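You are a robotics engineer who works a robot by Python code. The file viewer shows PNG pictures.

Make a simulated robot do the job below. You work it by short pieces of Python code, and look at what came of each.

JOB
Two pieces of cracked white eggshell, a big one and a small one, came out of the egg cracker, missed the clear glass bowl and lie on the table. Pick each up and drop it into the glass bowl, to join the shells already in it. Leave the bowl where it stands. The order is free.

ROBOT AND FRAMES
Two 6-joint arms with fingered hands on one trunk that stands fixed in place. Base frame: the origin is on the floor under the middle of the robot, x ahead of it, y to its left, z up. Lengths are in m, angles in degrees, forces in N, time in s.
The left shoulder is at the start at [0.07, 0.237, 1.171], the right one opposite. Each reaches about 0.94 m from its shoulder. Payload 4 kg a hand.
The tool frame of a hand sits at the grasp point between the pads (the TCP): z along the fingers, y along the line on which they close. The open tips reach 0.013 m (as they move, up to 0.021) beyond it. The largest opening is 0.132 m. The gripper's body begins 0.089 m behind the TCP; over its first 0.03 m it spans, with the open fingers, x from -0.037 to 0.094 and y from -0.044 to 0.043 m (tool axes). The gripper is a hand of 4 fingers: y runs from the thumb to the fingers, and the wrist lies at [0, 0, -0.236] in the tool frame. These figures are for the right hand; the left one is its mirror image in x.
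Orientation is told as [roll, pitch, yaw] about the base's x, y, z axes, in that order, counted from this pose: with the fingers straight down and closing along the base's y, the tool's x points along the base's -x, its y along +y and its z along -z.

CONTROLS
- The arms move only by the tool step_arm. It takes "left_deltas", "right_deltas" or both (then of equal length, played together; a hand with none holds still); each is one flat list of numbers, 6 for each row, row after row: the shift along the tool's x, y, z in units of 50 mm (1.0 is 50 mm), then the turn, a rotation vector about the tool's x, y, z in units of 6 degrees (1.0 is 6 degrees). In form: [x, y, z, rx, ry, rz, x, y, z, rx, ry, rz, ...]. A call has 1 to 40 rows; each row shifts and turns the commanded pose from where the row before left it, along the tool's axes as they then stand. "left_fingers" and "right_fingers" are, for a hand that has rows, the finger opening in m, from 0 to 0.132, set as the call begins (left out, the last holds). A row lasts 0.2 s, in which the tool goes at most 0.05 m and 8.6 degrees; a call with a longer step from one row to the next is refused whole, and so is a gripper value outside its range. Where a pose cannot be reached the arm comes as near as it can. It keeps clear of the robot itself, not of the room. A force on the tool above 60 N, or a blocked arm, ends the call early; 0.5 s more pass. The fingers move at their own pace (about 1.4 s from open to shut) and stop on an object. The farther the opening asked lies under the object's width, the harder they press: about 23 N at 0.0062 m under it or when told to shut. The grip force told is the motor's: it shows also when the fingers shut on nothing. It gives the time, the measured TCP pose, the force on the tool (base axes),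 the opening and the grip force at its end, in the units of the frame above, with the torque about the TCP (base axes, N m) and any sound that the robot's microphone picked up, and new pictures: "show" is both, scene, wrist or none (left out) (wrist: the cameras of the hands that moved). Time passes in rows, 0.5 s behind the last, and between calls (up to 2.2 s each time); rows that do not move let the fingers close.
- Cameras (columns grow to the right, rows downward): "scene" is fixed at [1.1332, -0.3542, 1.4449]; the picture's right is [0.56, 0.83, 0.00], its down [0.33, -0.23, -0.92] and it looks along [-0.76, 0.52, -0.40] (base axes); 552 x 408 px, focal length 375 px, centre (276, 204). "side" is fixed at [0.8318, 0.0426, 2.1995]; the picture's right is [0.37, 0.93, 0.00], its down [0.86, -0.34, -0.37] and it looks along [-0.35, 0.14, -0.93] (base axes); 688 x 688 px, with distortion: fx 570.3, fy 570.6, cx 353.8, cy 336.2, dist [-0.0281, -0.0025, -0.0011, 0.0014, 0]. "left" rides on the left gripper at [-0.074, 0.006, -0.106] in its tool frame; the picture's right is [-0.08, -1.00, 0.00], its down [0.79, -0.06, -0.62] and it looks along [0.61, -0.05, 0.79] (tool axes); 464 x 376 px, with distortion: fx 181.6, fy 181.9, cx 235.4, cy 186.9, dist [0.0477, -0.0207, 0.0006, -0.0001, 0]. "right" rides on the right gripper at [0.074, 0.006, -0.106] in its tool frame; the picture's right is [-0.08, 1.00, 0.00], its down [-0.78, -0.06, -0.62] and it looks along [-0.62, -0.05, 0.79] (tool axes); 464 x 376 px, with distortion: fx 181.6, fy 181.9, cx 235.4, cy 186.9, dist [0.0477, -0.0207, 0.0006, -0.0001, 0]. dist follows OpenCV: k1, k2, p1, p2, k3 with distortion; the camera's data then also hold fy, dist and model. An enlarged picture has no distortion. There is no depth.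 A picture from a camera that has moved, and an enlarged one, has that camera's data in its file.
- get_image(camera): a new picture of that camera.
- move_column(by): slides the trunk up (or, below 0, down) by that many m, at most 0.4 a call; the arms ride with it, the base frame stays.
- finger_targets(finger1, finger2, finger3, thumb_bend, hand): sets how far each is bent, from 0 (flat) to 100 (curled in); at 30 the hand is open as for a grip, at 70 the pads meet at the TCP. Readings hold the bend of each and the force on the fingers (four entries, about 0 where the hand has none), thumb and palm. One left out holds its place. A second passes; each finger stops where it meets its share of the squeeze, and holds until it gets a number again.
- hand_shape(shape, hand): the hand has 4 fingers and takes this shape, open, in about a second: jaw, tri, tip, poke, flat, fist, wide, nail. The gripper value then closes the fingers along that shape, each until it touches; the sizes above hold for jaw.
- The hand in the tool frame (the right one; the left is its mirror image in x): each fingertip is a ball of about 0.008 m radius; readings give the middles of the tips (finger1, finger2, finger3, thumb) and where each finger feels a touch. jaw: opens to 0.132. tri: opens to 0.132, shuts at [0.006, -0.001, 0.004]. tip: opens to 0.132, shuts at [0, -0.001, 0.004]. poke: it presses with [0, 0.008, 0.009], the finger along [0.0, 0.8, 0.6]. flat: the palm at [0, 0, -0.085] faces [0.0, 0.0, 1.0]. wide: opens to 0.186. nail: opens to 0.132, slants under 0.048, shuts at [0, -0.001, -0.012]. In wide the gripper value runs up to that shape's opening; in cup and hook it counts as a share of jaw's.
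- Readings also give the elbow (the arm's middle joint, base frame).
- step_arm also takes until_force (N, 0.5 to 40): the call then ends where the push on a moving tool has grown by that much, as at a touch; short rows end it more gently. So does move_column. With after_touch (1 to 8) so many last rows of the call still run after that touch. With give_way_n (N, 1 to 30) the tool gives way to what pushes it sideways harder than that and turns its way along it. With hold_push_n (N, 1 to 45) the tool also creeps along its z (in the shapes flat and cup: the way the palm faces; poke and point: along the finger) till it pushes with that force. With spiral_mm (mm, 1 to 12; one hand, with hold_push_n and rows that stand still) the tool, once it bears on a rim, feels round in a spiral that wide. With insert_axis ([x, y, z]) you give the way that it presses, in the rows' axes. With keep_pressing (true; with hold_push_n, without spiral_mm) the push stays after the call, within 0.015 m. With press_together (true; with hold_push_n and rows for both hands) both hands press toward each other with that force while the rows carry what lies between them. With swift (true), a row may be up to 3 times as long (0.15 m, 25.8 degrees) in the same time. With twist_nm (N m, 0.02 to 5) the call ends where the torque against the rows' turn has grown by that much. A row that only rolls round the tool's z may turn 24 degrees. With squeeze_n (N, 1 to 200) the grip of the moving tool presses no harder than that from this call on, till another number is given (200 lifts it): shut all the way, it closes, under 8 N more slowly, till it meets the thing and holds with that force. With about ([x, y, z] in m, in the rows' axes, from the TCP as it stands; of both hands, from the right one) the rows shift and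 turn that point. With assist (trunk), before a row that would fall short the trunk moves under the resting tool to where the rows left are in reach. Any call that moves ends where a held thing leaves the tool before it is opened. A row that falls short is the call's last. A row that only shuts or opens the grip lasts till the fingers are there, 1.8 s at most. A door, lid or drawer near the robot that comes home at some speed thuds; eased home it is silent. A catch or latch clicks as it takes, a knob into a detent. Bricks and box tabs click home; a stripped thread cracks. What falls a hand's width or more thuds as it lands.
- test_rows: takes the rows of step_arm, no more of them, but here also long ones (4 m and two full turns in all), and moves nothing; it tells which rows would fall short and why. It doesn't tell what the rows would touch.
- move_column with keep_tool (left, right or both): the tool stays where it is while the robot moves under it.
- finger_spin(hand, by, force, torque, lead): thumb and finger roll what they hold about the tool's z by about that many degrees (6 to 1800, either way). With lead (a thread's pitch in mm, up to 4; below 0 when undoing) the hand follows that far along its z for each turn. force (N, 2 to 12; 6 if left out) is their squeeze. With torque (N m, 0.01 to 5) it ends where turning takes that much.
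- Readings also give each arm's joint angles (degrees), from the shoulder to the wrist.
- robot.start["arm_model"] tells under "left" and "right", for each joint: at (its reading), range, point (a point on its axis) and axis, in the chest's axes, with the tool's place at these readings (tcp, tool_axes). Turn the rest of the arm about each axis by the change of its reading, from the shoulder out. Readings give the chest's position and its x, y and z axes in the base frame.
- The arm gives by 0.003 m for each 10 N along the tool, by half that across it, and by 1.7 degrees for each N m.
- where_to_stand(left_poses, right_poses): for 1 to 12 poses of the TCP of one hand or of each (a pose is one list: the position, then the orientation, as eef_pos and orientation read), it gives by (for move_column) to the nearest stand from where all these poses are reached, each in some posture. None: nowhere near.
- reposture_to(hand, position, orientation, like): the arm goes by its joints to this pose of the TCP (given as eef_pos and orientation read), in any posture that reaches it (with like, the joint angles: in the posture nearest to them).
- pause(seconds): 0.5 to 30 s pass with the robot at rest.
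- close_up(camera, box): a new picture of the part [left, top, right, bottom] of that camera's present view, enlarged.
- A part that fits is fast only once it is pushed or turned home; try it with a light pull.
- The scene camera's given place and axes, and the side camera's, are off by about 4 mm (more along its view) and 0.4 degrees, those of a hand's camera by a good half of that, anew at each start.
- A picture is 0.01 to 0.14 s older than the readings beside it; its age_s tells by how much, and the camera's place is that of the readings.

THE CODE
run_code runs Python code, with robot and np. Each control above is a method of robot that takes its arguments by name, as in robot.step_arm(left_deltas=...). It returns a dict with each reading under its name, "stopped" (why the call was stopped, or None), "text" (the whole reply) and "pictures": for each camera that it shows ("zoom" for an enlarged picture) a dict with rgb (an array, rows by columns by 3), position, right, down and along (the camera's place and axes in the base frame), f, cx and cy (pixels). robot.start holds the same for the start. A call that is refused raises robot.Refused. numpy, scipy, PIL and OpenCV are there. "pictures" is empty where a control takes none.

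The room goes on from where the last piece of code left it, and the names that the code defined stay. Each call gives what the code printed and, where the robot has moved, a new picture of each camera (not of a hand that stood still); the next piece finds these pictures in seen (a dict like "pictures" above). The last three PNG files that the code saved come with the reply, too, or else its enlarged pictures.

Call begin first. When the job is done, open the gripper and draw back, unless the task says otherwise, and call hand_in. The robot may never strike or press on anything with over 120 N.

Request:
begin()

```text
The code runs in /workdir/runs/start0.
clock: 0.0
left_eef_pos: [0.0965, 0.3069, 0.2534]
left_orientation: [5.6, 4.4, -91.3]
left_ft_force: [-0.2, 0.2, -0.4]
left_wrist_torque: [-0.01, -0.01, 0.02]
left_width: 0.1318
left_grasp_force: 0.1
left_shape: jaw
left_bend: [30.0, 30.0, 30.0, 30.0]
left_finger forces: [0.0, 0.0, 0.0, 0.0, 0.1, 0.0]
left_fingertips: [[-0.0234, 0.0739, 0.0053], [-0.0002, 0.0745, 0.0053], [0.0229, 0.0733, 0.0048], [0.0, -0.0746, 0.0041]]
left_joint angles: [-17.2, 4.6, 0.0, 35.5, 0.0, -12.6, 0.0]
left_elbow: [-0.0078, 0.2645, 0.8194]
right_eef_pos: [0.3303, -0.3324, 1.1128]
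right_orientation: [0.0, 0.0, 0.0]
right_ft_force: [0.0, -0.3, -0.6]
right_wrist_torque: [-0.04, 0.0, 0.0]
right_width: 0.1319
right_grasp_force: 0.1
right_shape: jaw
right_bend: [30.0, 30.0, 30.0, 30.0]
right_finger forces: [0.0, 0.1, 0.0, 0.1, 0.0, 0.1]
right_fingertips: [[0.0236, 0.0742, 0.0049], [-0.0001, 0.0737, 0.0055], [-0.0231, 0.0745, 0.0049], [0.0004, -0.0744, 0.0039]]
right_joint angles: [14.8, 137.8, 0.0, 134.5, 136.7, -71.3, -60.3]
right_elbow: [0.0345, -0.4779, 1.4353]
trunk travel left (down, up): [-0.654, 0.286]
chest position: [0.0013, -0.0009, 1.1704]
chest axes: [[1.0, 0.0, -0.0002], [0.0, 1.0, 0.0], [0.0002, 0.0, 1.0]]
at 0 s; pictures: scene, right, left, side
```

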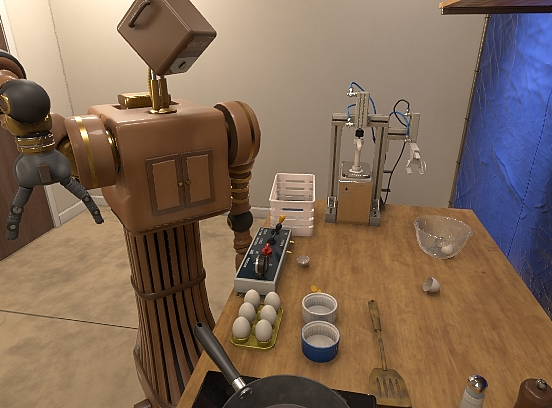

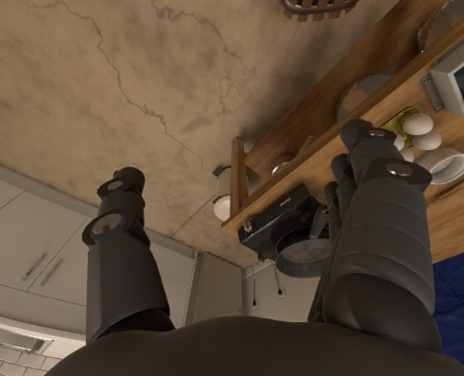

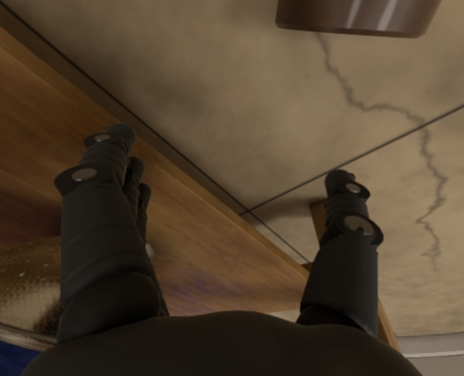

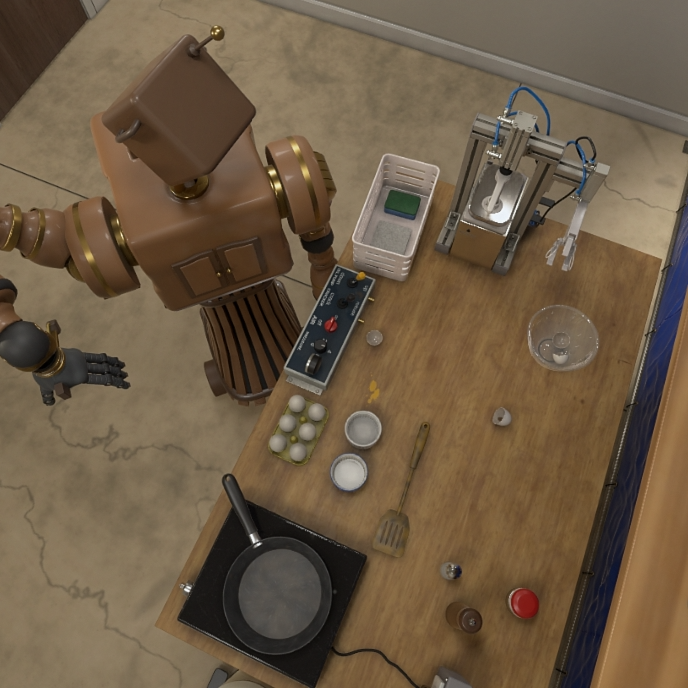

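```python
from PIL import Image
print(robot.start.keys())
for k,v in robot.start['pictures'].items():
    print(k,{a:(b if a!='rgb' else b.shape) for a,b in v.items()})
print(robot.start['arm_model'])
z1=robot.close_up(camera='side',box=[334,298,414,378])
z2=robot.close_up(camera='side',box=[461,376,541,456])
z3=robot.close_up(camera='side',box=[503,278,623,398])
print(z1['text'])
```

```text
dict_keys(['stopped', 'text', 'clock', 'left_eef_pos', 'left_orientation', 'left_ft_force', 'left_wrist_torque', 'left_width', 'left_grasp_force', 'left_shape', 'left_bend', 'left_finger forces', 'left_fingertips', 'left_joint angles', 'left_elbow', 'right_eef_pos', 'right_orientation', 'right_ft_force', 'right_wrist_torque', 'right_width', 'right_grasp_force', 'right_shape', 'right_bend', 'right_finger forces', 'right_fingertips', 'right_joint angles', 'right_elbow', 'trunk travel left (down, up)', 'chest position', 'chest axes', 'pictures', 'arm_model'])
scene {'position': array([ 1.1332, -0.3542,  1.4449]), 'right': array([0.5637, 0.826 , 0.    ]), 'down': array([ 0.3316, -0.2263, -0.9159]), 'along': array([-0.7565,  0.5163, -0.4015]), 'f': 374.8, 'cx': 276.0, 'cy': 204.0, 'age_s': 0.068, 'rgb': (408, 552, 3)}
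right {'position': array([ 0.256 , -0.3258,  1.2183]), 'right': array([0.0768, 0.997 , 0.0014]), 'down': array([ 0.7845, -0.0613,  0.617 ]), 'along': array([ 0.6153, -0.0462, -0.787 ]), 'f': 181.6, 'cx': 235.4, 'cy': 186.9, 'fy': 181.9, 'dist': array([ 0.0477, -0.0207,  0.0006, -0.0001,  0.    ]), 'model': 'radial', 'age_s': 0.047, 'rgb': (376, 464, 3)}
left {'position': array([0.0898, 0.2241, 0.3525]), 'right': array([-0.9935, -0.0468, -0.1038]), 'down': array([-0.1043,  0.7397,  0.6648]), 'along': array([ 0.0457,  0.6713, -0.7398]), 'f': 181.6, 'cx': 235.4, 'cy': 186.9, 'fy': 181.9, 'dist': array([ 0.0477, -0.0207,  0.0006, -0.0001,  0.    ]), 'model': 'radial', 'age_s': 0.024, 'rgb': (376, 464, 3)}
side {'position': array([0.8318, 0.0426, 2.1995]), 'right': array([0.3687, 0.9296, 0.    ]), 'down': array([ 0.8619, -0.3418, -0.3745]), 'along': array([-0.3481,  0.1381, -0.9272]), 'f': 570.3, 'cx': 353.8, 'cy': 336.2, 'fy': 570.6, 'dist': array([-0.0281, -0.0025, -0.0011,  0.0014,  0.    ]), 'model': 'radial', 'age_s': 0.068, 'rgb': (688, 688, 3)}
{'left': {'at': [-17.19, 4.58, 0.0, 35.52, 0.0, -12.61, 0.0], 'range': [[-66.0, 170.0], [-23.0, 147.0], [0.0, 0.0], [2.0, 144.0], [-164.0, 164.0], [-115.0, 115.0], [-172.0, 172.0]], 'point': [[0.0698, 0.1638, 0.0002], [0.0698, 0.2367, 0.0002], [0.0381, 0.2453, -0.1021], [-0.0058, 0.2654, -0.3503], [-0.001, 0.2739, -0.4636], [0.0723, 0.289, -0.6835], [0.0778, 0.2931, -0.7381]], 'axis': [[0.0, -1.0, 0.0], [0.9554, 0.0, -0.2954], [0.0, 0.0, 0.0], [-0.0236, -0.9968, -0.0763], [-0.3155, -0.065, 0.9467], [-0.0236, -0.9968, -0.0763], [-0.1008, -0.0736, 0.9922]], 'slides': [False, False, False, False, False, False, False], 'tcp': [0.0961, 0.3064, -0.918], 'tool_axes': [[0.0236, 0.9968, 0.0763], [0.9946, -0.0312, 0.0988], [0.1008, 0.0736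, -0.9922]]}, 'right': {'at': [14.77, 137.82, 0.0, 134.47, 136.75, -71.26, -60.26], 'range': [[-66.0, 170.0], [-23.0, 147.0], [0.0, 0.0], [2.0, 144.0], [-164.0, 164.0], [-115.0, 115.0], [-172.0, 172.0]], 'point': [[0.0698, -0.1637, 0.0003], [0.0698, -0.2367, 0.0003], [0.0495, -0.3089, 0.0773], [0.0323, -0.4774, 0.265], [0.1392, -0.4409, 0.2516], [0.3302, -0.3316, 0.1773], [0.3303, -0.3316, 0.1223]], 'axis': [[0.0, -1.0, 0.0], [-0.9669, 0.0, -0.2551], [0.0, 0.0, 0.0], [-0.1713, 0.741, 0.6493], [0.8224, 0.4704, -0.32], [0.4965, -0.868, -0.0001], [0.0011, 0.0007, -1.0]], 'slides': [False, False, False, False, False, False, False], 'tcp': [0.3304, -0.3315, -0.059], 'tool_axes': [[-1.0, -0.0005, -0.0011], [-0.0005, 1.0, 0.0007], [0.0011, 0.0007, -1.0]]}}
8.60 times; it has an f, cx and cy of its own
at 0 s; pictures: 002_zoom.png, 003_zoom.png, 004_zoom.png
```

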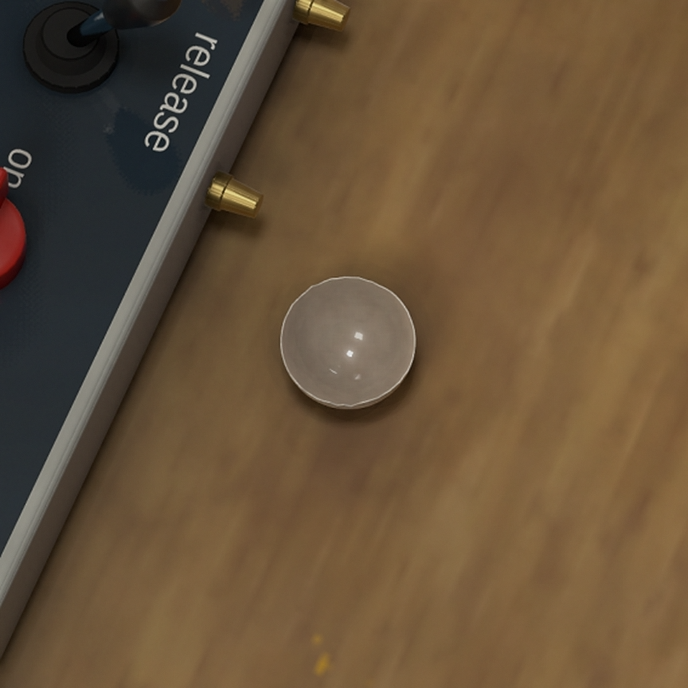

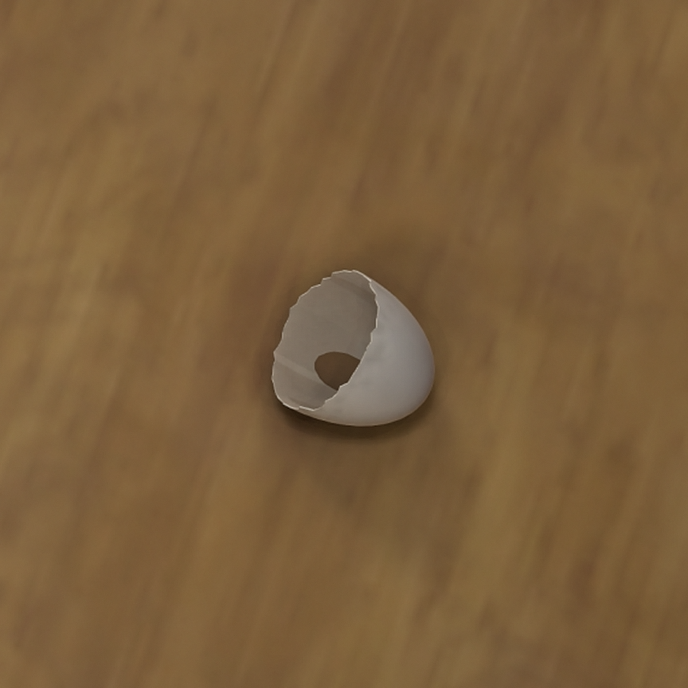

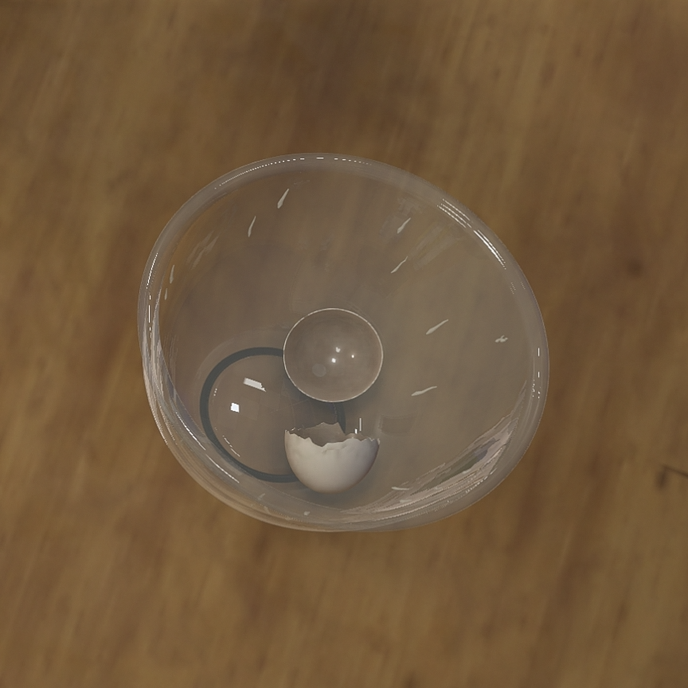

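```python
s1=robot.close_up(camera='scene',box=[273,231,333,291])
s2=robot.close_up(camera='scene',box=[401,255,461,315])
s3=robot.close_up(camera='scene',box=[402,195,482,275])
for z in (z1,z2,z3,s1,s2,s3):
    print({a:(b if a!='rgb' else b.shape) for a,b in z['pictures']['zoom'].items()})
```

```text
{'position': array([0.8318, 0.0426, 2.1995]), 'right': array([0.3687, 0.9296, 0.    ]), 'down': array([ 0.8619, -0.3418, -0.3745]), 'along': array([-0.3481,  0.1381, -0.9272]), 'f': 4904.6, 'cx': 170.2, 'cy': 328.2, 'age_s': 0.068, 'rgb': (688, 688, 3)}
{'position': array([0.8318, 0.0426, 2.1995]), 'right': array([0.3687, 0.9296, 0.    ]), 'down': array([ 0.8619, -0.3418, -0.3745]), 'along': array([-0.3481,  0.1381, -0.9272]), 'f': 4868.6, 'cx': -915.8, 'cy': -339.8, 'age_s': 0.068, 'rgb': (688, 688, 3)}
{'position': array([0.8318, 0.0426, 2.1995]), 'right': array([0.3687, 0.9296, 0.    ]), 'down': array([ 0.8619, -0.3418, -0.3745]), 'along': array([-0.3481,  0.1381, -0.9272]), 'f': 3236.6, 'cx': -847.6, 'cy': 332.6, 'age_s': 0.068, 'rgb': (688, 688, 3)}
{'position': array([ 1.1332, -0.3542,  1.4449]), 'right': array([0.5637, 0.826 , 0.    ]), 'down': array([ 0.3316, -0.2263, -0.9159]), 'along': array([-0.7565,  0.5163, -0.4015]), 'f': 2548.7, 'cx': 92.4, 'cy': -183.6, 'age_s': 0.068, 'rgb': (408, 552, 3)}
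{'position': array([ 1.1332, -0.3542,  1.4449]), 'right': array([0.5637, 0.826 , 0.    ]), 'down': array([ 0.3316, -0.2263, -0.9159]), 'along': array([-0.7565,  0.5163, -0.4015]), 'f': 2548.7, 'cx': -778.0, 'cy': -346.8, 'age_s': 0.068, 'rgb': (408, 552, 3)}
{'position': array([ 1.1332, -0.3542,  1.4449]), 'right': array([0.5637, 0.826 , 0.    ]), 'down': array([ 0.3316, -0.2263, -0.9159]), 'along': array([-0.7565,  0.5163, -0.4015]), 'f': 1911.5, 'cx': -570.6, 'cy': 45.9, 'age_s': 0.068, 'rgb': (408, 552, 3)}
at 0 s; pictures: 005_zoom.png, 006_zoom.png, 007_zoom.png
```

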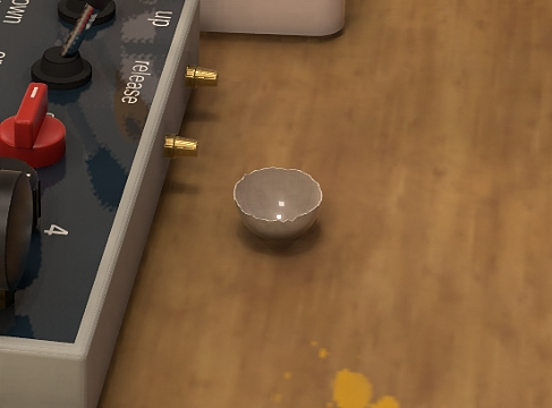

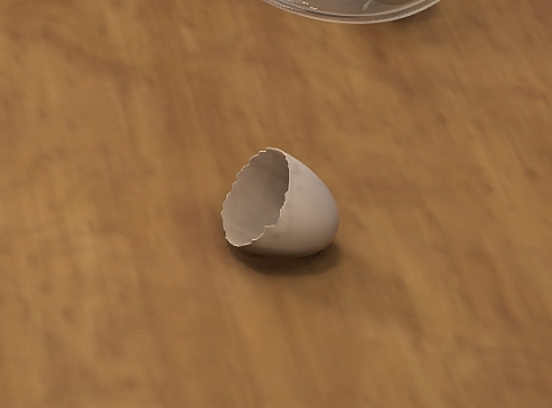

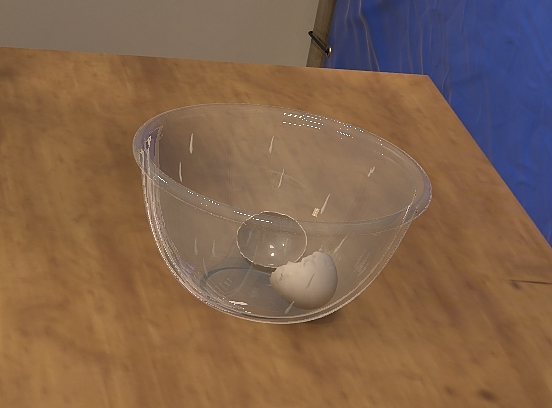

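```python
import cv2
from scipy.spatial.transform import Rotation as Rot
from scipy.optimize import least_squares
np.set_printoptions(precision=4,suppress=True)
def P(z): return z['pictures']['zoom'] if 'pictures' in z else z
def ray(c,u,v):
    c=P(c)
    if 'dist' in c:
        K=np.array([[c['f'],0,c['cx']],[0,c.get('fy',c['f']),c['cy']],[0,0,1]])
        x,y=cv2.undistortPoints(np.array([[[u,v]]],float),K,np.array(c['dist']))[0,0]
    else:
        x=(u-c['cx'])/c['f']; y=(v-c['cy'])/c['f']
    d=c['along']+x*c['right']+y*c['down']
    return np.array(c['position']),d/np.linalg.norm(d)
def proj(c,p):
    c=P(c)
    p=np.atleast_2d(p)-c['position']
    q=np.stack([p@c['right'],p@c['down'],p@c['along']],1)
    K=np.array([[c['f'],0,c['cx']],[0,c.get('fy',c['f']),c['cy']],[0,0,1]])
    return cv2.projectPoints(q.astype(float),np.zeros(3),np.zeros(3),K,np.array(c.get('dist',np.zeros(5))))[0][:,0]
def tri(*obs):
    A=np.zeros((3,3));b=np.zeros(3);rs=[ray(*o) for o in obs]
    for o,d in rs:
        M=np.eye(3)-np.outer(d,d);A+=M;b+=M@o
    p=np.linalg.solve(A,b)
    return p,[round(float(np.linalg.norm(np.cross(p-o,d))),4) for o,d in rs]
def onz(c,u,v,z):
    o,d=ray(c,u,v);return o+d*(z-o[2])/d[2]
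print('small rim centre',tri((z1,348,341),(s1,278,194)))
print('brass tip',tri((z1,260,203),(s1,197,147)))
print('brass tip2',tri((z1,347,18),(s1,216,77)))
print('yolk spot',tri((z1,322,663),(s1,324,353)))
print('yolk spot',tri((z1,316,639),(s1,314,344)))
print('big centre',tri((z2,355,352),(s2,281,205)))
print('big rim centre',tri((z2,325,340),(s2,256,197)))
print('bowl small shell',tri((z3,333,355),(s3,272,239)))
print('bowl big shell',tri((z3,332,455),(s3,305,280)))
print('bowl base',tri((z3,273,414),(s3,250,290)))
print('bowl rim',tri((z3,343,338),(s3,283,165)))
a=robot.close_up(camera='side',box=[270,240,450,420])
b=robot.close_up(camera='scene',box=[220,190,360,340])
c=robot.close_up(camera='side',box=[420,70,660,390])
```

```text
small rim centre (array([0.3293, 0.3009, 0.7968]), [0.0, 0.0])
brass tip (array([0.2771, 0.2923, 0.7994]), [0.0005, 0.0005])
brass tip2 (array([0.2279, 0.3413, 0.7996]), [0.001, 0.001])
yolk spot (array([0.4171, 0.2576, 0.7757]), [0.0007, 0.0007])
yolk spot (array([0.409 , 0.2587, 0.7752]), [0.0005, 0.0005])
big centre (array([0.6478, 0.5174, 0.7995]), [0.0009, 0.0009])
big rim centre (array([0.6413, 0.5095, 0.8028]), [0.0003, 0.0003])
bowl small shell (array([0.5205, 0.7537, 0.8068]), [0.0003, 0.0003])
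bowl big shell (array([0.562 , 0.7304, 0.8028]), [0.0012, 0.0012])
bowl base (array([0.5294, 0.7255, 0.7806]), [0.0015, 0.0015])
bowl rim (array([0.5312, 0.7274, 0.8753]), [0.0008, 0.0008])
at 0 s; pictures: 008_zoom.png, 009_zoom.png, 010_zoom.png
```

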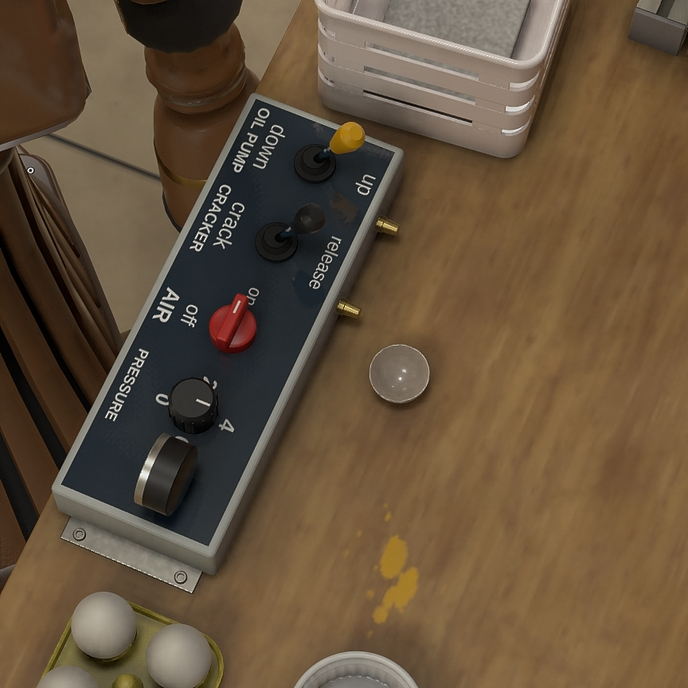

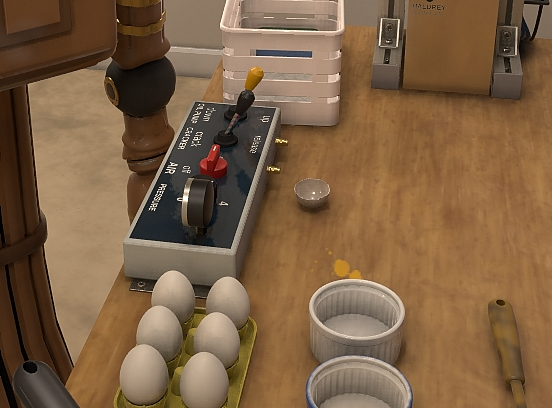

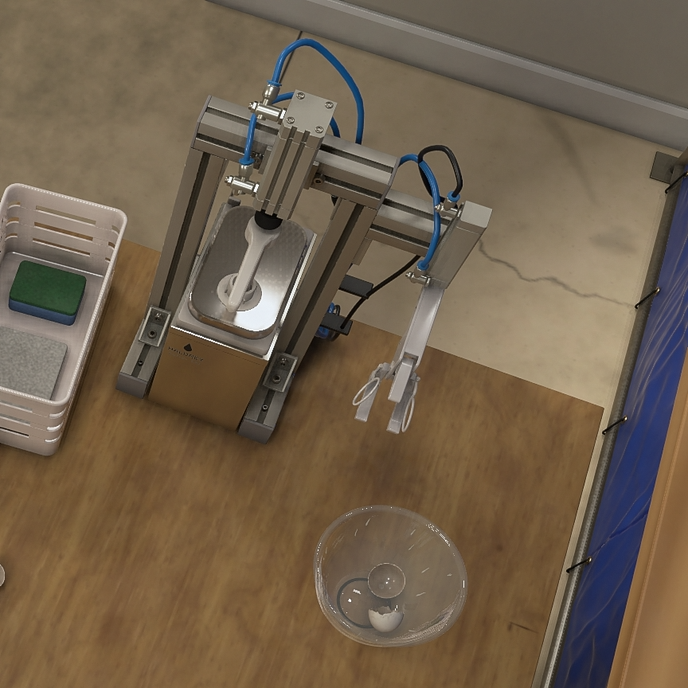

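```python
S=robot.start['pictures']['side'];C=robot.start['pictures']['scene']
for n,(u,v) in dict(near_corner=(157,626),e1=(225,482),e2=(345,250),far_left=(444,182),far_right=(661,258),back=(535,687)).items():
    print(n,onz(S,u,v,0.775))
print('box corners')
print(tri((a,251,94),(b,195,102)),tri((a,404,149),(b,282,103)),tri((a,213,559),(b,239,250)),tri((a,54,492),(b,124,243)))
print('yellow lever',tri((a,348,136),(b,255,76)))
print('black lever',tri((a,308,217),(b,247,99)))
print('gauge',tri((a,165,474),(b,200,195)))
print('basket top', tri((S,354,241),(C,270,199)),tri((S,410,259),(C,313,200)),tri((S,386,155),(C,276,173)),tri((S,439,168),(C,314,175)))
d=robot.close_up(camera='scene',box=[310,70,490,270])
e=robot.close_up(camera='scene',box=[190,90,340,290])
```

```text
near_corner [ 0.7896 -0.4199  0.775 ]
e1 [ 0.5388 -0.1811  0.775 ]
e2 [0.0398 0.3295 0.775 ]
far_left [-0.0703  0.6942  0.775 ]
far_right [0.3976 1.1637 0.775 ]
back [1.2109 0.3171 0.775 ]
box corners
(array([0.0995, 0.2805, 0.8209]), [0.0012, 0.0012]) (array([0.1856, 0.3623, 0.8321]), [0.0, 0.0]) (array([0.4191, 0.1324, 0.8309]), [0.0018, 0.0018]) (array([0.332 , 0.0491, 0.8214]), [0.0004, 0.0004])
yellow lever (array([0.1865, 0.3184, 0.8835]), [0.0003, 0.0003])
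black lever (array([0.2349, 0.2712, 0.8852]), [0.0008, 0.0008])
gauge (array([0.3664, 0.1205, 0.8729]), [0.001, 0.001])
basket top (array([0.1022, 0.3283, 0.9217]), [0.0041, 0.0041]) (array([0.2075, 0.44  , 0.9281]), [0.0041, 0.0041]) (array([-0.1255,  0.5122,  0.9194]), [0.0062, 0.0062]) (array([-0.0302,  0.6373,  0.9142]), [0.0004, 0.0004])
at 0 s; pictures: 011_zoom.png, 012_zoom.png
```

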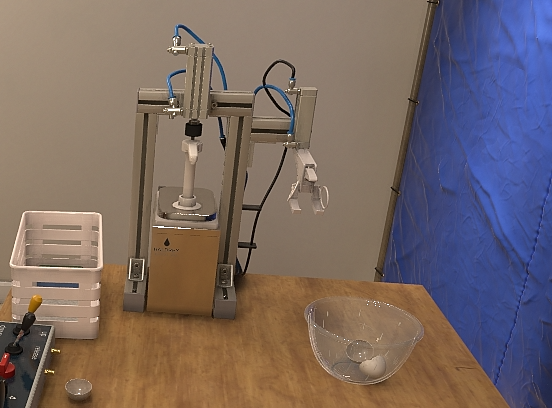

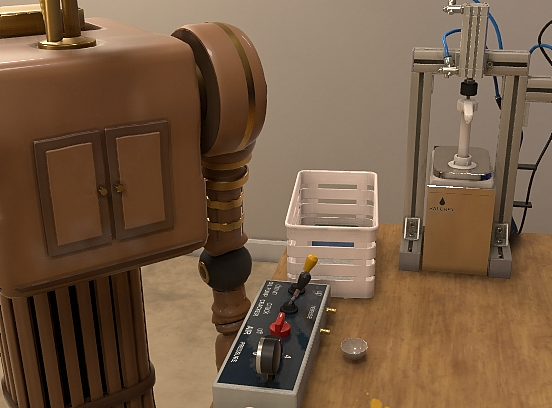

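```python
AM=robot.start['arm_model']['left']
def fk(q,chest=(0.0013,-0.0009,1.1704)):
    R=np.eye(3);t=np.zeros(3);pts=[]
    for i in range(7):
        p=np.array(AM['point'][i]);ax=np.array(AM['axis'][i])
        pts.append(R@p+t+chest)
        if np.linalg.norm(ax)<.5: continue
        Ri=Rot.from_rotvec(ax/np.linalg.norm(ax)*np.radians(q[i]-AM['at'][i])).as_matrix()
        t=t+R@(p-Ri@p);R=R@Ri
    T=Rot.from_matrix(R@np.array(AM['tool_axes']).T).as_matrix()
    return R@np.array(AM['tcp'])+t+chest,T,np.array(pts)
R0=np.diag([-1.,1,-1])
def o2R(o): return Rot.from_euler('xyz',o,degrees=True).as_matrix()@R0
def R2o(R): return Rot.from_matrix(R@R0).as_euler('xyz',degrees=True)
q0=np.array(AM['at'])
p,T,pts=fk(q0);print(p,R2o(T),pts)
def show(q,up=0):
    p,T,pts=fk(q,(0.0013,-0.0009,1.1704+up));print(np.round(q,1),'tcp',p,'z',T[:,2],'elbow',pts[3],'wrist',pts[5],'o',R2o(T).round(1))
for q in ([-30,7,0,35,0,-12,0],[-40,8,0,40,0,-12,0]): show(q)
for q in ([-40,8,0,40,0,-12,0],[-58,8,0,70,0,-40,0],[-58,8,0,100,0,-80,0],[-58,8,0,125,0,-95,0],[-50,8,0,135,0,-100,0],[-20,8,0,125,0,-100,0]): show(q,0.28)
def ik(p,R,up,qi):
    idx=[0,1,3,4,5,6]
    def f(x):
        q=np.zeros(7);q[idx]=x
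        pp,T,_=fk(q,(0.0013,-0.0009,1.1704+up))
        return np.r_[pp-p,0.2*Rot.from_matrix(T@R.T).as_rotvec()]
    rg=np.array(AM['range'])[idx]
    r=least_squares(f,np.clip(np.array(qi,float)[idx],rg[:,0]+.1,rg[:,1]-.1),bounds=(rg[:,0],rg[:,1]))
    q=np.zeros(7);q[idx]=r.x
    return q,np.linalg.norm(r.fun)
for up in (0.28,0.15,0.05):
  print('up',up)
  for p,o in (([0.329,0.301,0.79],[0,0,30]),([0.329,0.301,0.95],[0,0,30]),([0.648,0.517,0.80],[0,0,60]),([0.648,0.517,0.80],[0,0,-120]),([0.53,0.727,0.86],[0,0,45])):
    q,err=ik(np.array(p),o2R(o),up,[20,15,0,70,0,-80,-90 if o[2]>0 else 30]);print(round(err,4),end=' ');show(q,up)
```

```text
[0.0974 0.3055 0.2524] [  5.685    4.3773 -91.3587] [[ 0.0711  0.1629  1.1706]
 [ 0.0711  0.2358  1.1706]
 [ 0.0394  0.2444  1.0683]
 [-0.0045  0.2645  0.8201]
 [ 0.0003  0.273   0.7068]
 [ 0.0736  0.2881  0.4869]
 [ 0.0791  0.2922  0.4323]]
[-30   7   0  35   0 -12   0] tcp [-0.1077  0.3423  0.2726] z [-0.1181  0.1122 -0.9866] elbow [-0.0796  0.2796  0.8469] wrist [-0.0798  0.3158  0.5058] o [ -7.2   6.1 -93.5]
[-40   8   0  40   0 -12   0] tcp [-0.2102  0.354   0.3095] z [-0.2021  0.1229 -0.9716] elbow [-0.133   0.2858  0.8786] wrist [-0.1624  0.3249  0.5391] o [-12.3   6.1 -95.2]
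[-40   8   0  40   0 -12   0] tcp [-0.2102  0.354   0.5895] z [-0.2021  0.1229 -0.9716] elbow [-0.133   0.2858  1.1586] wrist [-0.1624  0.3249  0.8191] o [-12.3   6.1 -95.2]
[-58   8   0  70   0 -40   0] tcp [-0.2807  0.3346  0.6884] z [-0.4621  0.1205 -0.8786] elbow [-0.2132  0.2858  1.236 ] wrist [-0.1715  0.306   0.8961] o [-28.2   4.2 -96.8]
[-58   8   0 100   0 -80   0] tcp [-0.1517  0.3127  0.7759] z [-0.6077  0.1308 -0.7833] elbow [-0.2132  0.2858  1.236 ] wrist [-0.008   0.2817  0.9611] o [-38.2   4.2 -96.8]
[-58   8   0 125   0 -95   0] tcp [-0.0216  0.2905  0.8652] z [-0.4621  0.1205 -0.8786] elbow [-0.2132  0.2858  1.236 ] wrist [0.0877 0.262  1.0729] o [-28.2   4.2 -96.8]
[ -50    8    0  135    0 -100    0] tcp [0.0957 0.2821 0.9092] z [-0.2524  0.114  -0.9609] elbow [-0.1806  0.2858  1.1985] wrist [0.1554 0.2552 1.1363] o [-15.3   5.1 -96.1]
[ -20    8    0  125    0 -100    0] tcp [0.338  0.2918 0.9297] z [ 0.0905  0.1262 -0.9879] elbow [-0.0208  0.2858  1.1064] wrist [0.3167 0.262  1.1632] o [  4.8   7.5 -92.8]
up 0.28
0.1754 [ -35.7    2.2    0.    86.9  -64.3  -13.4 -172. ] tcp [0.2994 0.3019 0.7419] z [ 0.6995  0.2143 -0.6817] elbow [-0.1125  0.2494  1.1416] wrist [0.134  0.2512 0.903 ] o [-20.5 -43.3  45.6]
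0.0368 [ -66.   147.     0.   128.4   32.6  -18.5 -121.5] tcp [0.3302 0.3138 0.9821] z [-0.0059 -0.0635 -0.998 ] elbow [0.3584 0.4309 1.5443] wrist [0.3315 0.3287 1.2179] o [-3.   2.1 29.9]
0.1351 [  45.6   11.8    0.     2.   -37.1  -31.6 -172. ] tcp [0.6383 0.4942 0.7849] z [ 0.2886  0.4868 -0.8244] elbow [0.3438 0.3091 1.2278] wrist [0.5701 0.379  0.9797] o [-11.  -32.9  79. ]
0.0448 [ 47.3  21.3   0.   10.2  16.1 -52.2 -54. ] tcp [0.6229 0.5048 0.8191] z [ 0.1313  0.064  -0.9893] elbow [0.3377 0.3658 1.2471] wrist [0.592  0.4897 1.053 ] o [   4.7    7.  -119.7]
0.1631 [ -66.   113.6    0.    83.8   59.7   -9.6 -172. ] tcp [0.4579 0.6811 0.9692] z [ 0.3438  0.2317 -0.91  ] elbow [0.215  0.5641 1.4804] wrist [0.3766 0.6262 1.1843] o [ -6.  -23.8  48.6]
up 0.15
0.0641 [ -66.   144.3    0.   127.    36.7  -17.1 -128. ] tcp [0.3318 0.32   0.8488] z [-0.0121 -0.0829 -0.9965] elbow [0.3498 0.4447 1.4105] wrist [0.3345 0.3395 1.0843] o [-3.8  3.  29.9]
0.0 [ -46.8  145.9    0.   140.1   62.8  -25.5 -146.7] tcp [0.329 0.301 0.95 ] z [ 0. -0. -1.] elbow [0.309  0.4367 1.5008] wrist [0.3289 0.3009 1.1863] o [-0.  0. 30.]
0.1738 [  17.7   26.9    0.    77.9   16.7  -79.3 -172. ] tcp [0.6043 0.4878 0.8155] z [ 0.2828  0.1827 -0.9416] elbow [0.1979 0.3982 1.0257] wrist [0.5375 0.4446 1.0381] o [-18.6  -6.5 104.3]
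0.0 [ 55.4  23.8   0.   15.6  13.8 -73.9 -53.9] tcp [0.648 0.517 0.8  ] z [ 0.  0. -1.] elbow [0.3588 0.3807 1.1606] wrist [0.6481 0.517  1.0363] o [   0.    0. -120.]
0.1063 [ -66.   120.2    0.    80.7   66.2  -12.9 -172. ] tcp [0.5029 0.695  0.8702] z [ 0.3371  0.3167 -0.8866] elbow [0.2485 0.5455 1.3654] wrist [0.4232 0.62   1.0797] o [ -3.  -27.4  49.6]
up 0.05
0.0079 [ -59.   147.     0.   134.7   40.6  -22.8 -127.3] tcp [0.3271 0.3057 0.7914] z [ 0.011  -0.0273 -0.9996] elbow [0.3447 0.4309 1.3488] wrist [0.3244 0.3121 1.0277] o [-1.7  0.2 30. ]
0.0521 [   6.4   60.7    0.   144.    82.6 -115.  -172. ] tcp [0.3222 0.3043 0.9653] z [-0.0432 -0.0813 -0.9958] elbow [0.1218 0.5484 1.0501] wrist [0.3324 0.3234 1.2006] o [-1.7  5.  43. ]
0.1614 [  15.6   39.7    0.    92.6   36.1  -88.5 -172. ] tcp [0.5861 0.4894 0.8213] z [ 0.328   0.0611 -0.9427] elbow [0.1754 0.4649 0.9636] wrist [0.5087 0.4748 1.0442] o [-19.5  -1.2  97. ]
0.0 [ 47.1  27.2   0.   46.5  18.2 -96.6 -48.4] tcp [0.648 0.517 0.8  ] z [ 0.  0. -1.] elbow [0.3259 0.3994 1.0265] wrist [0.6481 0.517  1.0363] o [   0.    0. -120.]
0.1204 [ -55.8  120.3    0.    84.9   68.   -26.1 -172. ] tcp [0.5258 0.6967 0.8323] z [ 0.3052  0.4163 -0.8565] elbow [0.2383 0.5451 1.2964] wrist [0.4536 0.5982 1.0347] o [ -0.3 -31.1  54.4]
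at 0 s; pictures: none, as the robot has not moved
```

```python
U=np.array([1,-1,0])/np.sqrt(2);V=np.array([1,1,0])/np.sqrt(2)   # table axes
def uv(p): p=np.asarray(p);return np.stack([p@U,p@V,p[...,2]],-1)
print(uv(np.array([[0.1022,0.3283,0.92],[0.2075,0.44,0.92],[-0.1255,0.5122,0.92],[-0.03,0.637,0.92],[0.0995,0.2805,0.82],[0.1856,0.3623,0.83],[0.4191,0.1324,0.83],[0.332,0.049,0.82],[0.3976,1.1637,0.775],[0.3293,0.3009,0.797],[0.648,0.517,0.8],[0.531,0.727,0.875]])))
# egg cracker points
for n,o in dict(fork_l=((c,360,418),(d,293,213)),fork_r=((c,395,431),(d,320,214)),post_top=((c,478,215),(d,309,89)),cyl=((c,312,113),(d,200,45)),foot=((c,257,440),(d,224,318)),footl=((c,128,396),(d,133,311))).items():
    p,er=tri(*o);print(n,p,uv(p),er)
BOX={'table':([-0.56,0.255,0.66],[0.87,1.11,0.777]),'basket':([-0.48,0.265,0.77],[-0.155,0.46,0.93]),'ctrl':([-0.13,0.265,0.77],[0.205,0.39,0.835]),
 'levers':([-0.11,0.31,0.77],[0.19,0.375,0.90]),'cracker':([-0.56,0.49,0.77],[-0.30,0.72,1.36]),'fork':([-0.56,0.70,0.98],[-0.27,0.88,1.25]),'shelf':([-0.56,0.255,0.0],[0.87,1.11,0.17])}
def bdist(p,b):
    q=uv(p);return np.linalg.norm(np.maximum(0,np.maximum(np.array(b[0])-q,q-np.array(b[1]))),axis=-1)
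def spheres(q,up,w=0.132):
    p,T,pts=fk(q,(0.0013,-0.0009,1.1704+up))
    L=[]
    for s in np.linspace(0,1,6):
        L.append((pts[1]*(1-s)+pts[3]*s,0.055));L.append((pts[3]*(1-s)+pts[5]*s,0.055))
    for z in (-0.19,-0.15,-0.11): L.append((p+T@[0,0,z],0.05))
    L.append((p+T@[-0.074,0,-0.115],0.03))
    for x in (-0.023,0,0.023):
        L.append((p+T@[x,w/2+.008,0.004],0.012));L.append((p+T@[x,w/4+.04,-0.04],0.014))
    L.append((p+T@[0,-w/2-.008,0.004],0.012));L.append((p+T@[0,-w/4-.04,-0.04],0.014))
    return np.array([l[0] for l in L]),np.array([l[1] for l in L])
def clear(q,up,w=0.132):
    c_,r_=spheres(q,up,w)
    return {k:round(float((bdist(c_,b)-r_).min()),3) for k,b in BOX.items()}
def checkpath(qs,up,w=0.132):
    for a_,b_ in zip(qs[:-1],qs[1:]):
        cl=[clear(np.array(a_)*(1-s)+np.array(b_)*s,up,w) for s in np.linspace(0,1,11)]
        print({k:min(x[k] for x in cl) for k in BOX});show(b_,up)
print(clear(q0,0))
checkpath([q0,[-30,5,0,36,0,-14,0],[-42,6,0,42,0,-18,0]],0)
checkpath([[-42,6,0,42,0,-18,0],[-56,6,0,70,0,-55,0],[-58,6,0,105,0,-100,0],[-58,6,0,138,0,-110,0],[-48,6,0,141,0,-110,0],[-25,6,0,137,0,-108,0],[-5,8,0,122,0,-108,0]],0.28,0.04)
for up in (0.28,0.15,0.05):
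  print('up',up)
  for p,o in (([0.329,0.301,0.79],[0,0,30]),([0.329,0.301,0.95],[0,0,30]),([0.648,0.517,0.80],[0,0,60]),([0.53,0.727,0.86],[0,0,45]),([0.53,0.727,0.95],[0,0,45])):
    q,err=ik(np.array(p),o2R(o),up,[20,15,0,70,0,-80,120]);print(round(err,4),end=' ');show(q,up)
```

```text
[[-0.1599  0.3044  0.92  ]
 [-0.1644  0.4579  0.92  ]
 [-0.4509  0.2734  0.92  ]
 [-0.4716  0.4292  0.92  ]
 [-0.128   0.2687  0.82  ]
 [-0.1249  0.3874  0.83  ]
 [ 0.2027  0.39    0.83  ]
 [ 0.2001  0.2694  0.82  ]
 [-0.5417  1.104   0.775 ]
 [ 0.0201  0.4456  0.797 ]
 [ 0.0926  0.8238  0.8   ]
 [-0.1386  0.8895  0.875 ]]
fork_l [0.3852 0.7105 1.0215] [-0.2301  0.7748  1.0215] [0.0036, 0.0036]
fork_r [0.4155 0.7384 1.0231] [-0.2283  0.8159  1.0231] [0.002, 0.002]
post_top [0.2926 0.8325 1.2017] [-0.3817  0.7956  1.2017] [0.0026, 0.0026]
cyl [0.1648 0.6877 1.2732] [-0.3698  0.6028  1.2732] [0.0045, 0.0045]
foot [0.2714 0.7064 0.7767] [-0.3076  0.6914  0.7767] [0.0043, 0.0043]
footl [0.1516 0.5768 0.7792] [-0.3007  0.515   0.7792] [0.0012, 0.0012]
{'table': -0.013, 'basket': 0.014, 'ctrl': 0.032, 'levers': 0.079, 'cracker': 0.26, 'fork': 0.452, 'shelf': 0.062}
{'table': -0.013, 'basket': 0.014, 'ctrl': 0.032, 'levers': 0.079, 'cracker': 0.26, 'fork': 0.452, 'shelf': 0.062}
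[-30   5   0  36   0 -14   0] tcp [-0.1074  0.3119  0.2704] z [-0.1371  0.0808 -0.9873] elbow [-0.0802  0.2671  0.8458] wrist [-0.075   0.2928  0.5037] o [ -8.1   4.3 -92.5]
{'table': 0.056, 'basket': 0.054, 'ctrl': 0.11, 'levers': 0.128, 'cracker': 0.274, 'fork': 0.452, 'shelf': 0.086}
[-42   6   0  42   0 -18   0] tcp [-0.2464  0.3246  0.3204] z [-0.3054  0.0955 -0.9474] elbow [-0.144   0.2733  0.8848] wrist [-0.1742  0.302   0.5443] o [-18.1   4.5 -94. ]
{'table': 0.116, 'basket': 0.115, 'ctrl': 0.2, 'levers': 0.24, 'cracker': 0.279, 'fork': 0.486, 'shelf': 0.439}
[-56   6   0  70   0 -55   0] tcp [-0.3078  0.3124  0.709 ] z [-0.6514  0.101  -0.7519] elbow [-0.2068  0.2733  1.2253] wrist [-0.1538  0.2886  0.8867] o [-41.1   3.4 -95. ]
{'table': 0.108, 'basket': 0.028, 'ctrl': 0.107, 'levers': 0.098, 'cracker': 0.26, 'fork': 0.454, 'shelf': 0.552}
[ -58    6    0  105    0 -100    0] tcp [-0.1738  0.2918  0.8376] z [-0.7938  0.1042 -0.5992] elbow [-0.2145  0.2733  1.2352] wrist [0.0138 0.2672 0.9792] o [-53.1   3.2 -95.1]
{'table': 0.093, 'basket': 0.011, 'ctrl': 0.089, 'levers': 0.08, 'cracker': 0.252, 'fork': 0.421, 'shelf': 0.648}
[ -58    6    0  138    0 -110    0] tcp [-0.0017  0.2708  0.9403] z [-0.4956  0.0923 -0.8636] elbow [-0.2145  0.2733  1.2352] wrist [0.1154 0.2489 1.1444] o [-30.1   3.2 -95.1]
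{'table': 0.137, 'basket': -0.006, 'ctrl': 0.083, 'levers': 0.03, 'cracker': 0.25, 'fork': 0.404, 'shelf': 0.742}
[ -48    6    0  141    0 -110    0] tcp [0.1008 0.2688 0.9494] z [-0.2886  0.0896 -0.9532] elbow [-0.1727  0.2733  1.1888] wrist [0.169  0.2476 1.1747] o [-17.1   4.  -94.5]
{'table': 0.147, 'basket': 0.024, 'ctrl': 0.089, 'levers': 0.027, 'cracker': 0.245, 'fork': 0.375, 'shelf': 0.754}
[ -25    6    0  137    0 -108    0] tcp [0.2938 0.271  0.9775] z [ 0.0721  0.0914 -0.9932] elbow [-0.0511  0.2733  1.1144] wrist [0.2768 0.2494 1.2123] o [  3.9   5.4 -92.5]
{'table': 0.181, 'basket': 0.11, 'ctrl': 0.123, 'levers': 0.06, 'cracker': 0.222, 'fork': 0.36, 'shelf': 0.788}
[  -5    8    0  122    0 -108    0] tcp [0.427  0.2961 0.989 ] z [ 0.1576  0.1351 -0.9782] elbow [0.0714 0.2858 1.0944] wrist [0.3898 0.2642 1.2202] o [  9.    8.  -90.7]
up 0.28
0.0 [-17.5  11.3   0.   99.4  10.8 -81.7 121.8] tcp [0.329 0.301 0.79 ] z [-0. -0. -1.] elbow [-0.0046  0.3058  1.106 ] wrist [0.329  0.3009 1.0263] o [ 0.  0. 30.]
0.0 [ -17.9   20.7    0.   125.8   20.5 -105.7  132.4] tcp [0.329 0.301 0.95 ] z [ 0. -0. -1.] elbow [-0.0023  0.3627  1.1221] wrist [0.329  0.3009 1.1863] o [-0. -0. 30.]
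0.0447 [ 47.3  21.3   0.   10.2  16.1 -52.2 126. ] tcp [0.6229 0.5048 0.8191] z [ 0.1312  0.0639 -0.9893] elbow [0.3377 0.3658 1.2471] wrist [0.592  0.4896 1.053 ] o [-4.7 -6.9 60.3]
0.0405 [ 44.3  39.8   0.   10.2  29.8 -57.4  91.3] tcp [0.5124 0.7082 0.8743] z [ 0.0944  0.1011 -0.9904] elbow [0.2856 0.4654 1.2755] wrist [0.4902 0.6843 1.1084] o [ 0.3 -7.9 45. ]
0.0132 [ 52.8  42.9   0.   10.2  25.4 -70.1  90.5] tcp [0.5243 0.7209 0.9533] z [ 0.033   0.0354 -0.9988] elbow [0.2991 0.4798 1.3169] wrist [0.5165 0.7125 1.1894] o [ 0.1 -2.8 45. ]
up 0.15
0.0 [ -18.8   18.4    0.   121.5   17.7 -101.3  129.7] tcp [0.329 0.301 0.79 ] z [-0.  0. -1.] elbow [-0.0085  0.3489  0.9886] wrist [0.329  0.3009 1.0263] o [ 0.  0. 30.]
0.008 [ -10.8   41.4    0.   140.7   47.4 -115.   155.3] tcp [0.3272 0.3046 0.9496] z [ 0.02   -0.028  -0.9994] elbow [0.0516 0.4727 1.0506] wrist [0.3224 0.3112 1.1858] o [-2.  -0.2 30. ]
0.0 [ 55.4  23.8   0.   15.7  13.8 -73.9 126.1] tcp [0.648 0.517 0.8  ] z [ 0.  0. -1.] elbow [0.3586 0.3807 1.1602] wrist [0.6481 0.5169 1.0363] o [-0. -0. 60.]
0.0039 [ 56.9  44.1   0.   10.2  23.  -75.4  90.2] tcp [0.5283 0.7252 0.8608] z [ 0.01    0.0107 -0.9999] elbow [0.3039 0.485  1.2062] wrist [0.526  0.7226 1.0972] o [ 0.  -0.8 45. ]
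0.0 [ 48.3  48.7   0.   35.7  30.1 -94.5  97.3] tcp [0.53  0.727 0.95 ] z [ 0.  0. -1.] elbow [0.2685 0.5049 1.1865] wrist [0.5301 0.727  1.1863] o [-0. -0. 45.]
up 0.05
0.0007 [ -14.2   27.7    0.   134.4   30.  -115.   141.1] tcp [0.3289 0.3013 0.7899] z [ 0.0022 -0.0022 -1.    ] elbow [0.0235 0.4027 0.9055] wrist [0.3284 0.3017 1.0262] o [-0.2 -0.  30. ]
0.0135 [   3.7   58.6    0.   144.    75.7 -115.   172. ] tcp [0.3306 0.3088 0.9489] z [-0.0033 -0.0539 -0.9985] elbow [0.1143 0.5416 1.0362] wrist [0.3313 0.3214 1.1849] o [-2.6  1.7 30. ]
0.0 [ 47.1  27.2   0.   46.6  18.2 -96.6 131.6] tcp [0.648 0.517 0.8  ] z [ 0.  0. -1.] elbow [0.3259 0.3994 1.0265] wrist [0.6481 0.5169 1.0363] o [-0. -0. 60.]
0.0 [ 48.3  49.1   0.   37.   30.3 -95.9  97.7] tcp [0.53  0.727 0.86 ] z [ 0.  0. -1.] elbow [0.2672 0.5067 1.0881] wrist [0.5301 0.727  1.0963] o [-0. -0. 45.]
0.0 [  53.6   51.6    0.    43.6   29.  -106.8   98.7] tcp [0.53  0.727 0.95 ] z [ 0.  0. -1.] elbow [0.2691 0.5165 1.1138] wrist [0.5301 0.7269 1.1863] o [-0. -0. 45.]
at 0 s; pictures: none, as the robot has not moved
```

```python
st={'r':robot.start}
def cur():
    r=st['r'];return np.array(r['left_eef_pos']),o2R(r['left_orientation'])
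def rep(r):
    st['r']=r
    print('t',r.get('clock'),'stopped',r['stopped'],'pos',r['left_eef_pos'],'ori',r['left_orientation'],'F',r['left_ft_force'],'w',r['left_width'],'g',r['left_grasp_force'],'ff',r['left_finger forces'],'q',r['left_joint angles'],'chest',r['chest position'][2])
    for l in r['text'].split('\n'):
        if not l.startswith(('left_','right_','clock','chest','trunk travel')): print('   |',l)
    return r
def rows_through(poses,start=None,ds=0.03,da=6.0):
    p,R=start or cur();rows=[]
    for p1,R1 in poses:
        rv=Rot.from_matrix(R.T@R1).as_rotvec()
        n=max(1,int(np.ceil(max(np.linalg.norm(p1-p)/ds,np.degrees(np.linalg.norm(rv))/da)-1e-6)))
        dp=(p1-p)/n;dR=Rot.from_rotvec(rv/n).as_matrix()
        for i in range(n):
            rows.append(np.r_[R.T@dp/0.05,np.degrees(rv/n)/6]);R=R@dR
        p=p1
    return np.array(rows)
def jrows(qs,ds=0.035,da=6):
    ch=st['r']['chest position'];poses=[]
    for a_,b_ in zip(qs[:-1],qs[1:]):
        a_=np.array(a_,float);b_=np.array(b_,float)
        pa,Ta,_=fk(a_,ch);pb,Tb,_=fk(b_,ch)
        n=int(np.ceil(max(np.linalg.norm(pa-pb)/ds*1.1,np.abs(a_-b_).max()/da,Rot.from_matrix(Ta.T@Tb).magnitude()*57.3/da*1.1)))
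        for s in np.linspace(0,1,n+1)[1:]: poses.append(fk(a_*(1-s)+b_*s,ch)[:2])
    return rows_through(poses,ds=0.048,da=8.3)
def flat(r): return [float(x) for x in np.ravel(r)]
for s5 in (45,-45):
    print(s5);checkpath([[-42,6,0,42,0,-18,0],[-58,5,0,70,0,-60,0],[-62,4,0,105,0,-105,0],[-62,5,0,138,0,-110,0],[-58,6,0,140,s5,-110,0],[-25,8,0,137,s5,-105,0],[-10,12,0,124,10,-104,0]],0.28,0.04)
rw=jrows([q0,[-30,5,0,36,0,-14,0],[-42,6,0,42,0,-18,0]],ds=0.025)
print(len(rw));t=robot.test_rows(left_deltas=flat(rw));print(t['text'])
```

```text
45
{'table': 0.116, 'basket': 0.119, 'ctrl': 0.215, 'levers': 0.255, 'cracker': 0.279, 'fork': 0.486, 'shelf': 0.439}
[-58   5   0  70   0 -60   0] tcp [-0.3489  0.3001  0.7368] z [-0.7398  0.0859 -0.6674] elbow [-0.215   0.2671  1.2348] wrist [-0.174   0.2798  0.8945] o [-48.1   2.6 -94.2]
{'table': 0.145, 'basket': 0.056, 'ctrl': 0.133, 'levers': 0.131, 'cracker': 0.284, 'fork': 0.483, 'shelf': 0.589}
[ -62    4    0  105    0 -105    0] tcp [-0.2279  0.2733  0.8732] z [-0.8807  0.0698 -0.4686] elbow [-0.2298  0.2609  1.2551] wrist [-0.0198  0.2568  0.9839] o [-62.    1.9 -93.5]
{'table': 0.131, 'basket': 0.037, 'ctrl': 0.119, 'levers': 0.112, 'cracker': 0.259, 'fork': 0.432, 'shelf': 0.685}
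[ -62    5    0  138    0 -110    0] tcp [-0.0376  0.265   0.9464] z [-0.556   0.077  -0.8276] elbow [-0.2294  0.2671  1.2553] wrist [0.0938 0.2468 1.142 ] o [-34.1   2.3 -94.4]
{'table': 0.152, 'basket': 0.037, 'ctrl': 0.12, 'levers': 0.111, 'cracker': 0.256, 'fork': 0.421, 'shelf': 0.748}
[ -58    6    0  140   45 -110    0] tcp [0.0033 0.1089 1.0035] z [-0.4867 -0.5888 -0.6454] elbow [-0.2145  0.2733  1.2352] wrist [0.1183 0.248  1.156 ] o [-30.8 -41.3 -87.5]
{'table': 0.189, 'basket': 0.138, 'ctrl': 0.135, 'levers': 0.089, 'cracker': 0.236, 'fork': 0.378, 'shelf': 0.79}
[ -25    8    0  137   45 -105    0] tcp [0.272  0.1156 1.0212] z [-0.0214 -0.5852 -0.8106] elbow [-0.0504  0.2858  1.1158] wrist [0.2771 0.2539 1.2128] o [  11.5  -34.2 -111.9]
{'table': 0.176, 'basket': 0.116, 'ctrl': 0.12, 'levers': 0.058, 'cracker': 0.202, 'fork': 0.347, 'shelf': 0.783}
[ -10   12    0  124   10 -104    0] tcp [0.4043 0.2826 0.9739] z [ 0.1654  0.028  -0.9858] elbow [0.0411 0.3104 1.1   ] wrist [0.3653 0.276  1.2069] o [  9.3   2.6 -96.1]
-45
{'table': 0.116, 'basket': 0.119, 'ctrl': 0.215, 'levers': 0.255, 'cracker': 0.279, 'fork': 0.486, 'shelf': 0.439}
[-58   5   0  70   0 -60   0] tcp [-0.3489  0.3001  0.7368] z [-0.7398  0.0859 -0.6674] elbow [-0.215   0.2671  1.2348] wrist [-0.174   0.2798  0.8945] o [-48.1   2.6 -94.2]
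{'table': 0.145, 'basket': 0.056, 'ctrl': 0.133, 'levers': 0.131, 'cracker': 0.284, 'fork': 0.483, 'shelf': 0.589}
[ -62    4    0  105    0 -105    0] tcp [-0.2279  0.2733  0.8732] z [-0.8807  0.0698 -0.4686] elbow [-0.2298  0.2609  1.2551] wrist [-0.0198  0.2568  0.9839] o [-62.    1.9 -93.5]
{'table': 0.131, 'basket': 0.037, 'ctrl': 0.119, 'levers': 0.112, 'cracker': 0.259, 'fork': 0.432, 'shelf': 0.685}
[ -62    5    0  138    0 -110    0] tcp [-0.0376  0.265   0.9464] z [-0.556   0.077  -0.8276] elbow [-0.2294  0.2671  1.2553] wrist [0.0938 0.2468 1.142 ] o [-34.1   2.3 -94.4]
{'table': 0.148, 'basket': 0.006, 'ctrl': 0.117, 'levers': 0.096, 'cracker': 0.125, 'fork': 0.327, 'shelf': 0.748}
[ -58    6    0  140  -45 -110    0] tcp [0.0311 0.4212 1.0209] z [-0.3689  0.7329 -0.5717] elbow [-0.2145  0.2733  1.2352] wrist [0.1183 0.248  1.156 ] o [ -32.1   47.6 -103.6]
{'table': 0.201, 'basket': 0.048, 'ctrl': 0.157, 'levers': 0.102, 'cracker': 0.099, 'fork': 0.218, 'shelf': 0.808}
[ -25    8    0  137  -45 -105    0] tcp [0.291  0.4353 1.0619] z [ 0.059   0.7676 -0.6383] elbow [-0.0504  0.2858  1.1158] wrist [0.2771 0.2539 1.2128] o [ 18.2  47.8 -70.4]
{'table': 0.176, 'basket': 0.11, 'ctrl': 0.141, 'levers': 0.103, 'cracker': 0.167, 'fork': 0.218, 'shelf': 0.783}
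[ -10   12    0  124   10 -104    0] tcp [0.4043 0.2826 0.9739] z [ 0.1654  0.028  -0.9858] elbow [0.0411 0.3104 1.1   ] wrist [0.3653 0.276  1.2069] o [  9.3   2.6 -96.1]
17
every row is in reach
left fingertips at the last pose, as now bent (base frame): [[-0.18, 0.299, 0.29], [-0.178, 0.322, 0.292], [-0.176, 0.345, 0.293], [-0.319, 0.328, 0.339]]
at 0 s; pictures: scene, side
```

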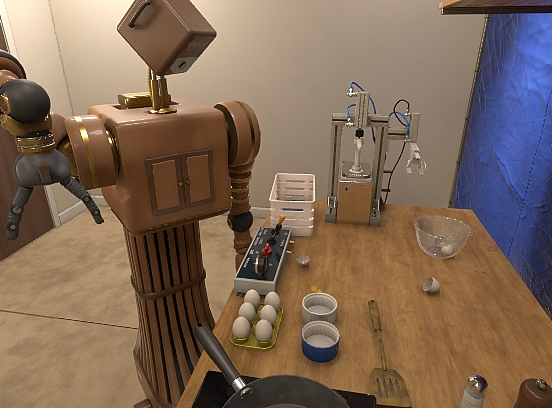

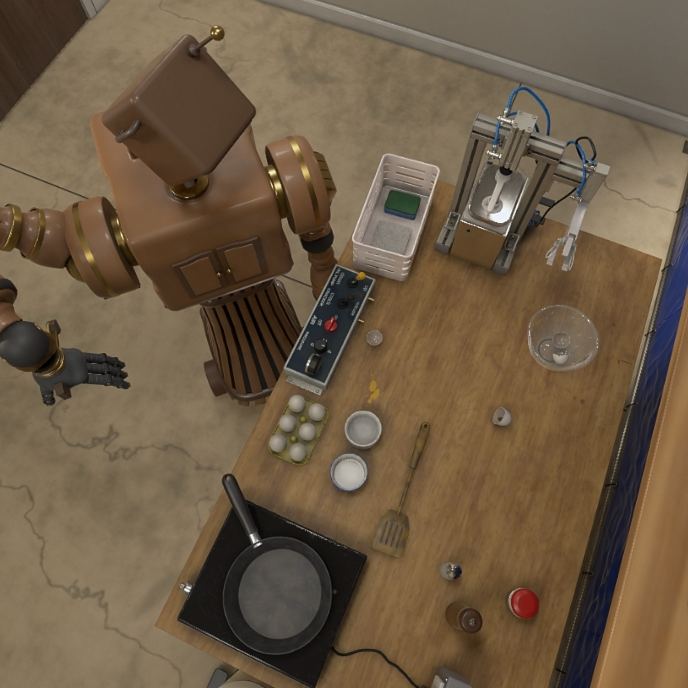

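```python
r=rep(robot.step_arm(left_deltas=flat(rw),left_fingers=0.04))
```

```text
t 3.8 stopped None pos [-0.2467, 0.3233, 0.3192] ori [-17.7, 4.3, -93.9] F [-0.4, -0.6, 0.0] w 0.0411 g 0.0 ff [0.0, 0.0, 0.0, 0.1, 0.1, 0.0] q [-41.7, 5.9, 0.0, 41.5, 0.5, -17.5, -0.4] chest 1.1704
   | left joints allow a turn about the tool's z of: [170.0, -170.0]
at 4 s; pictures: scene, left, side
```

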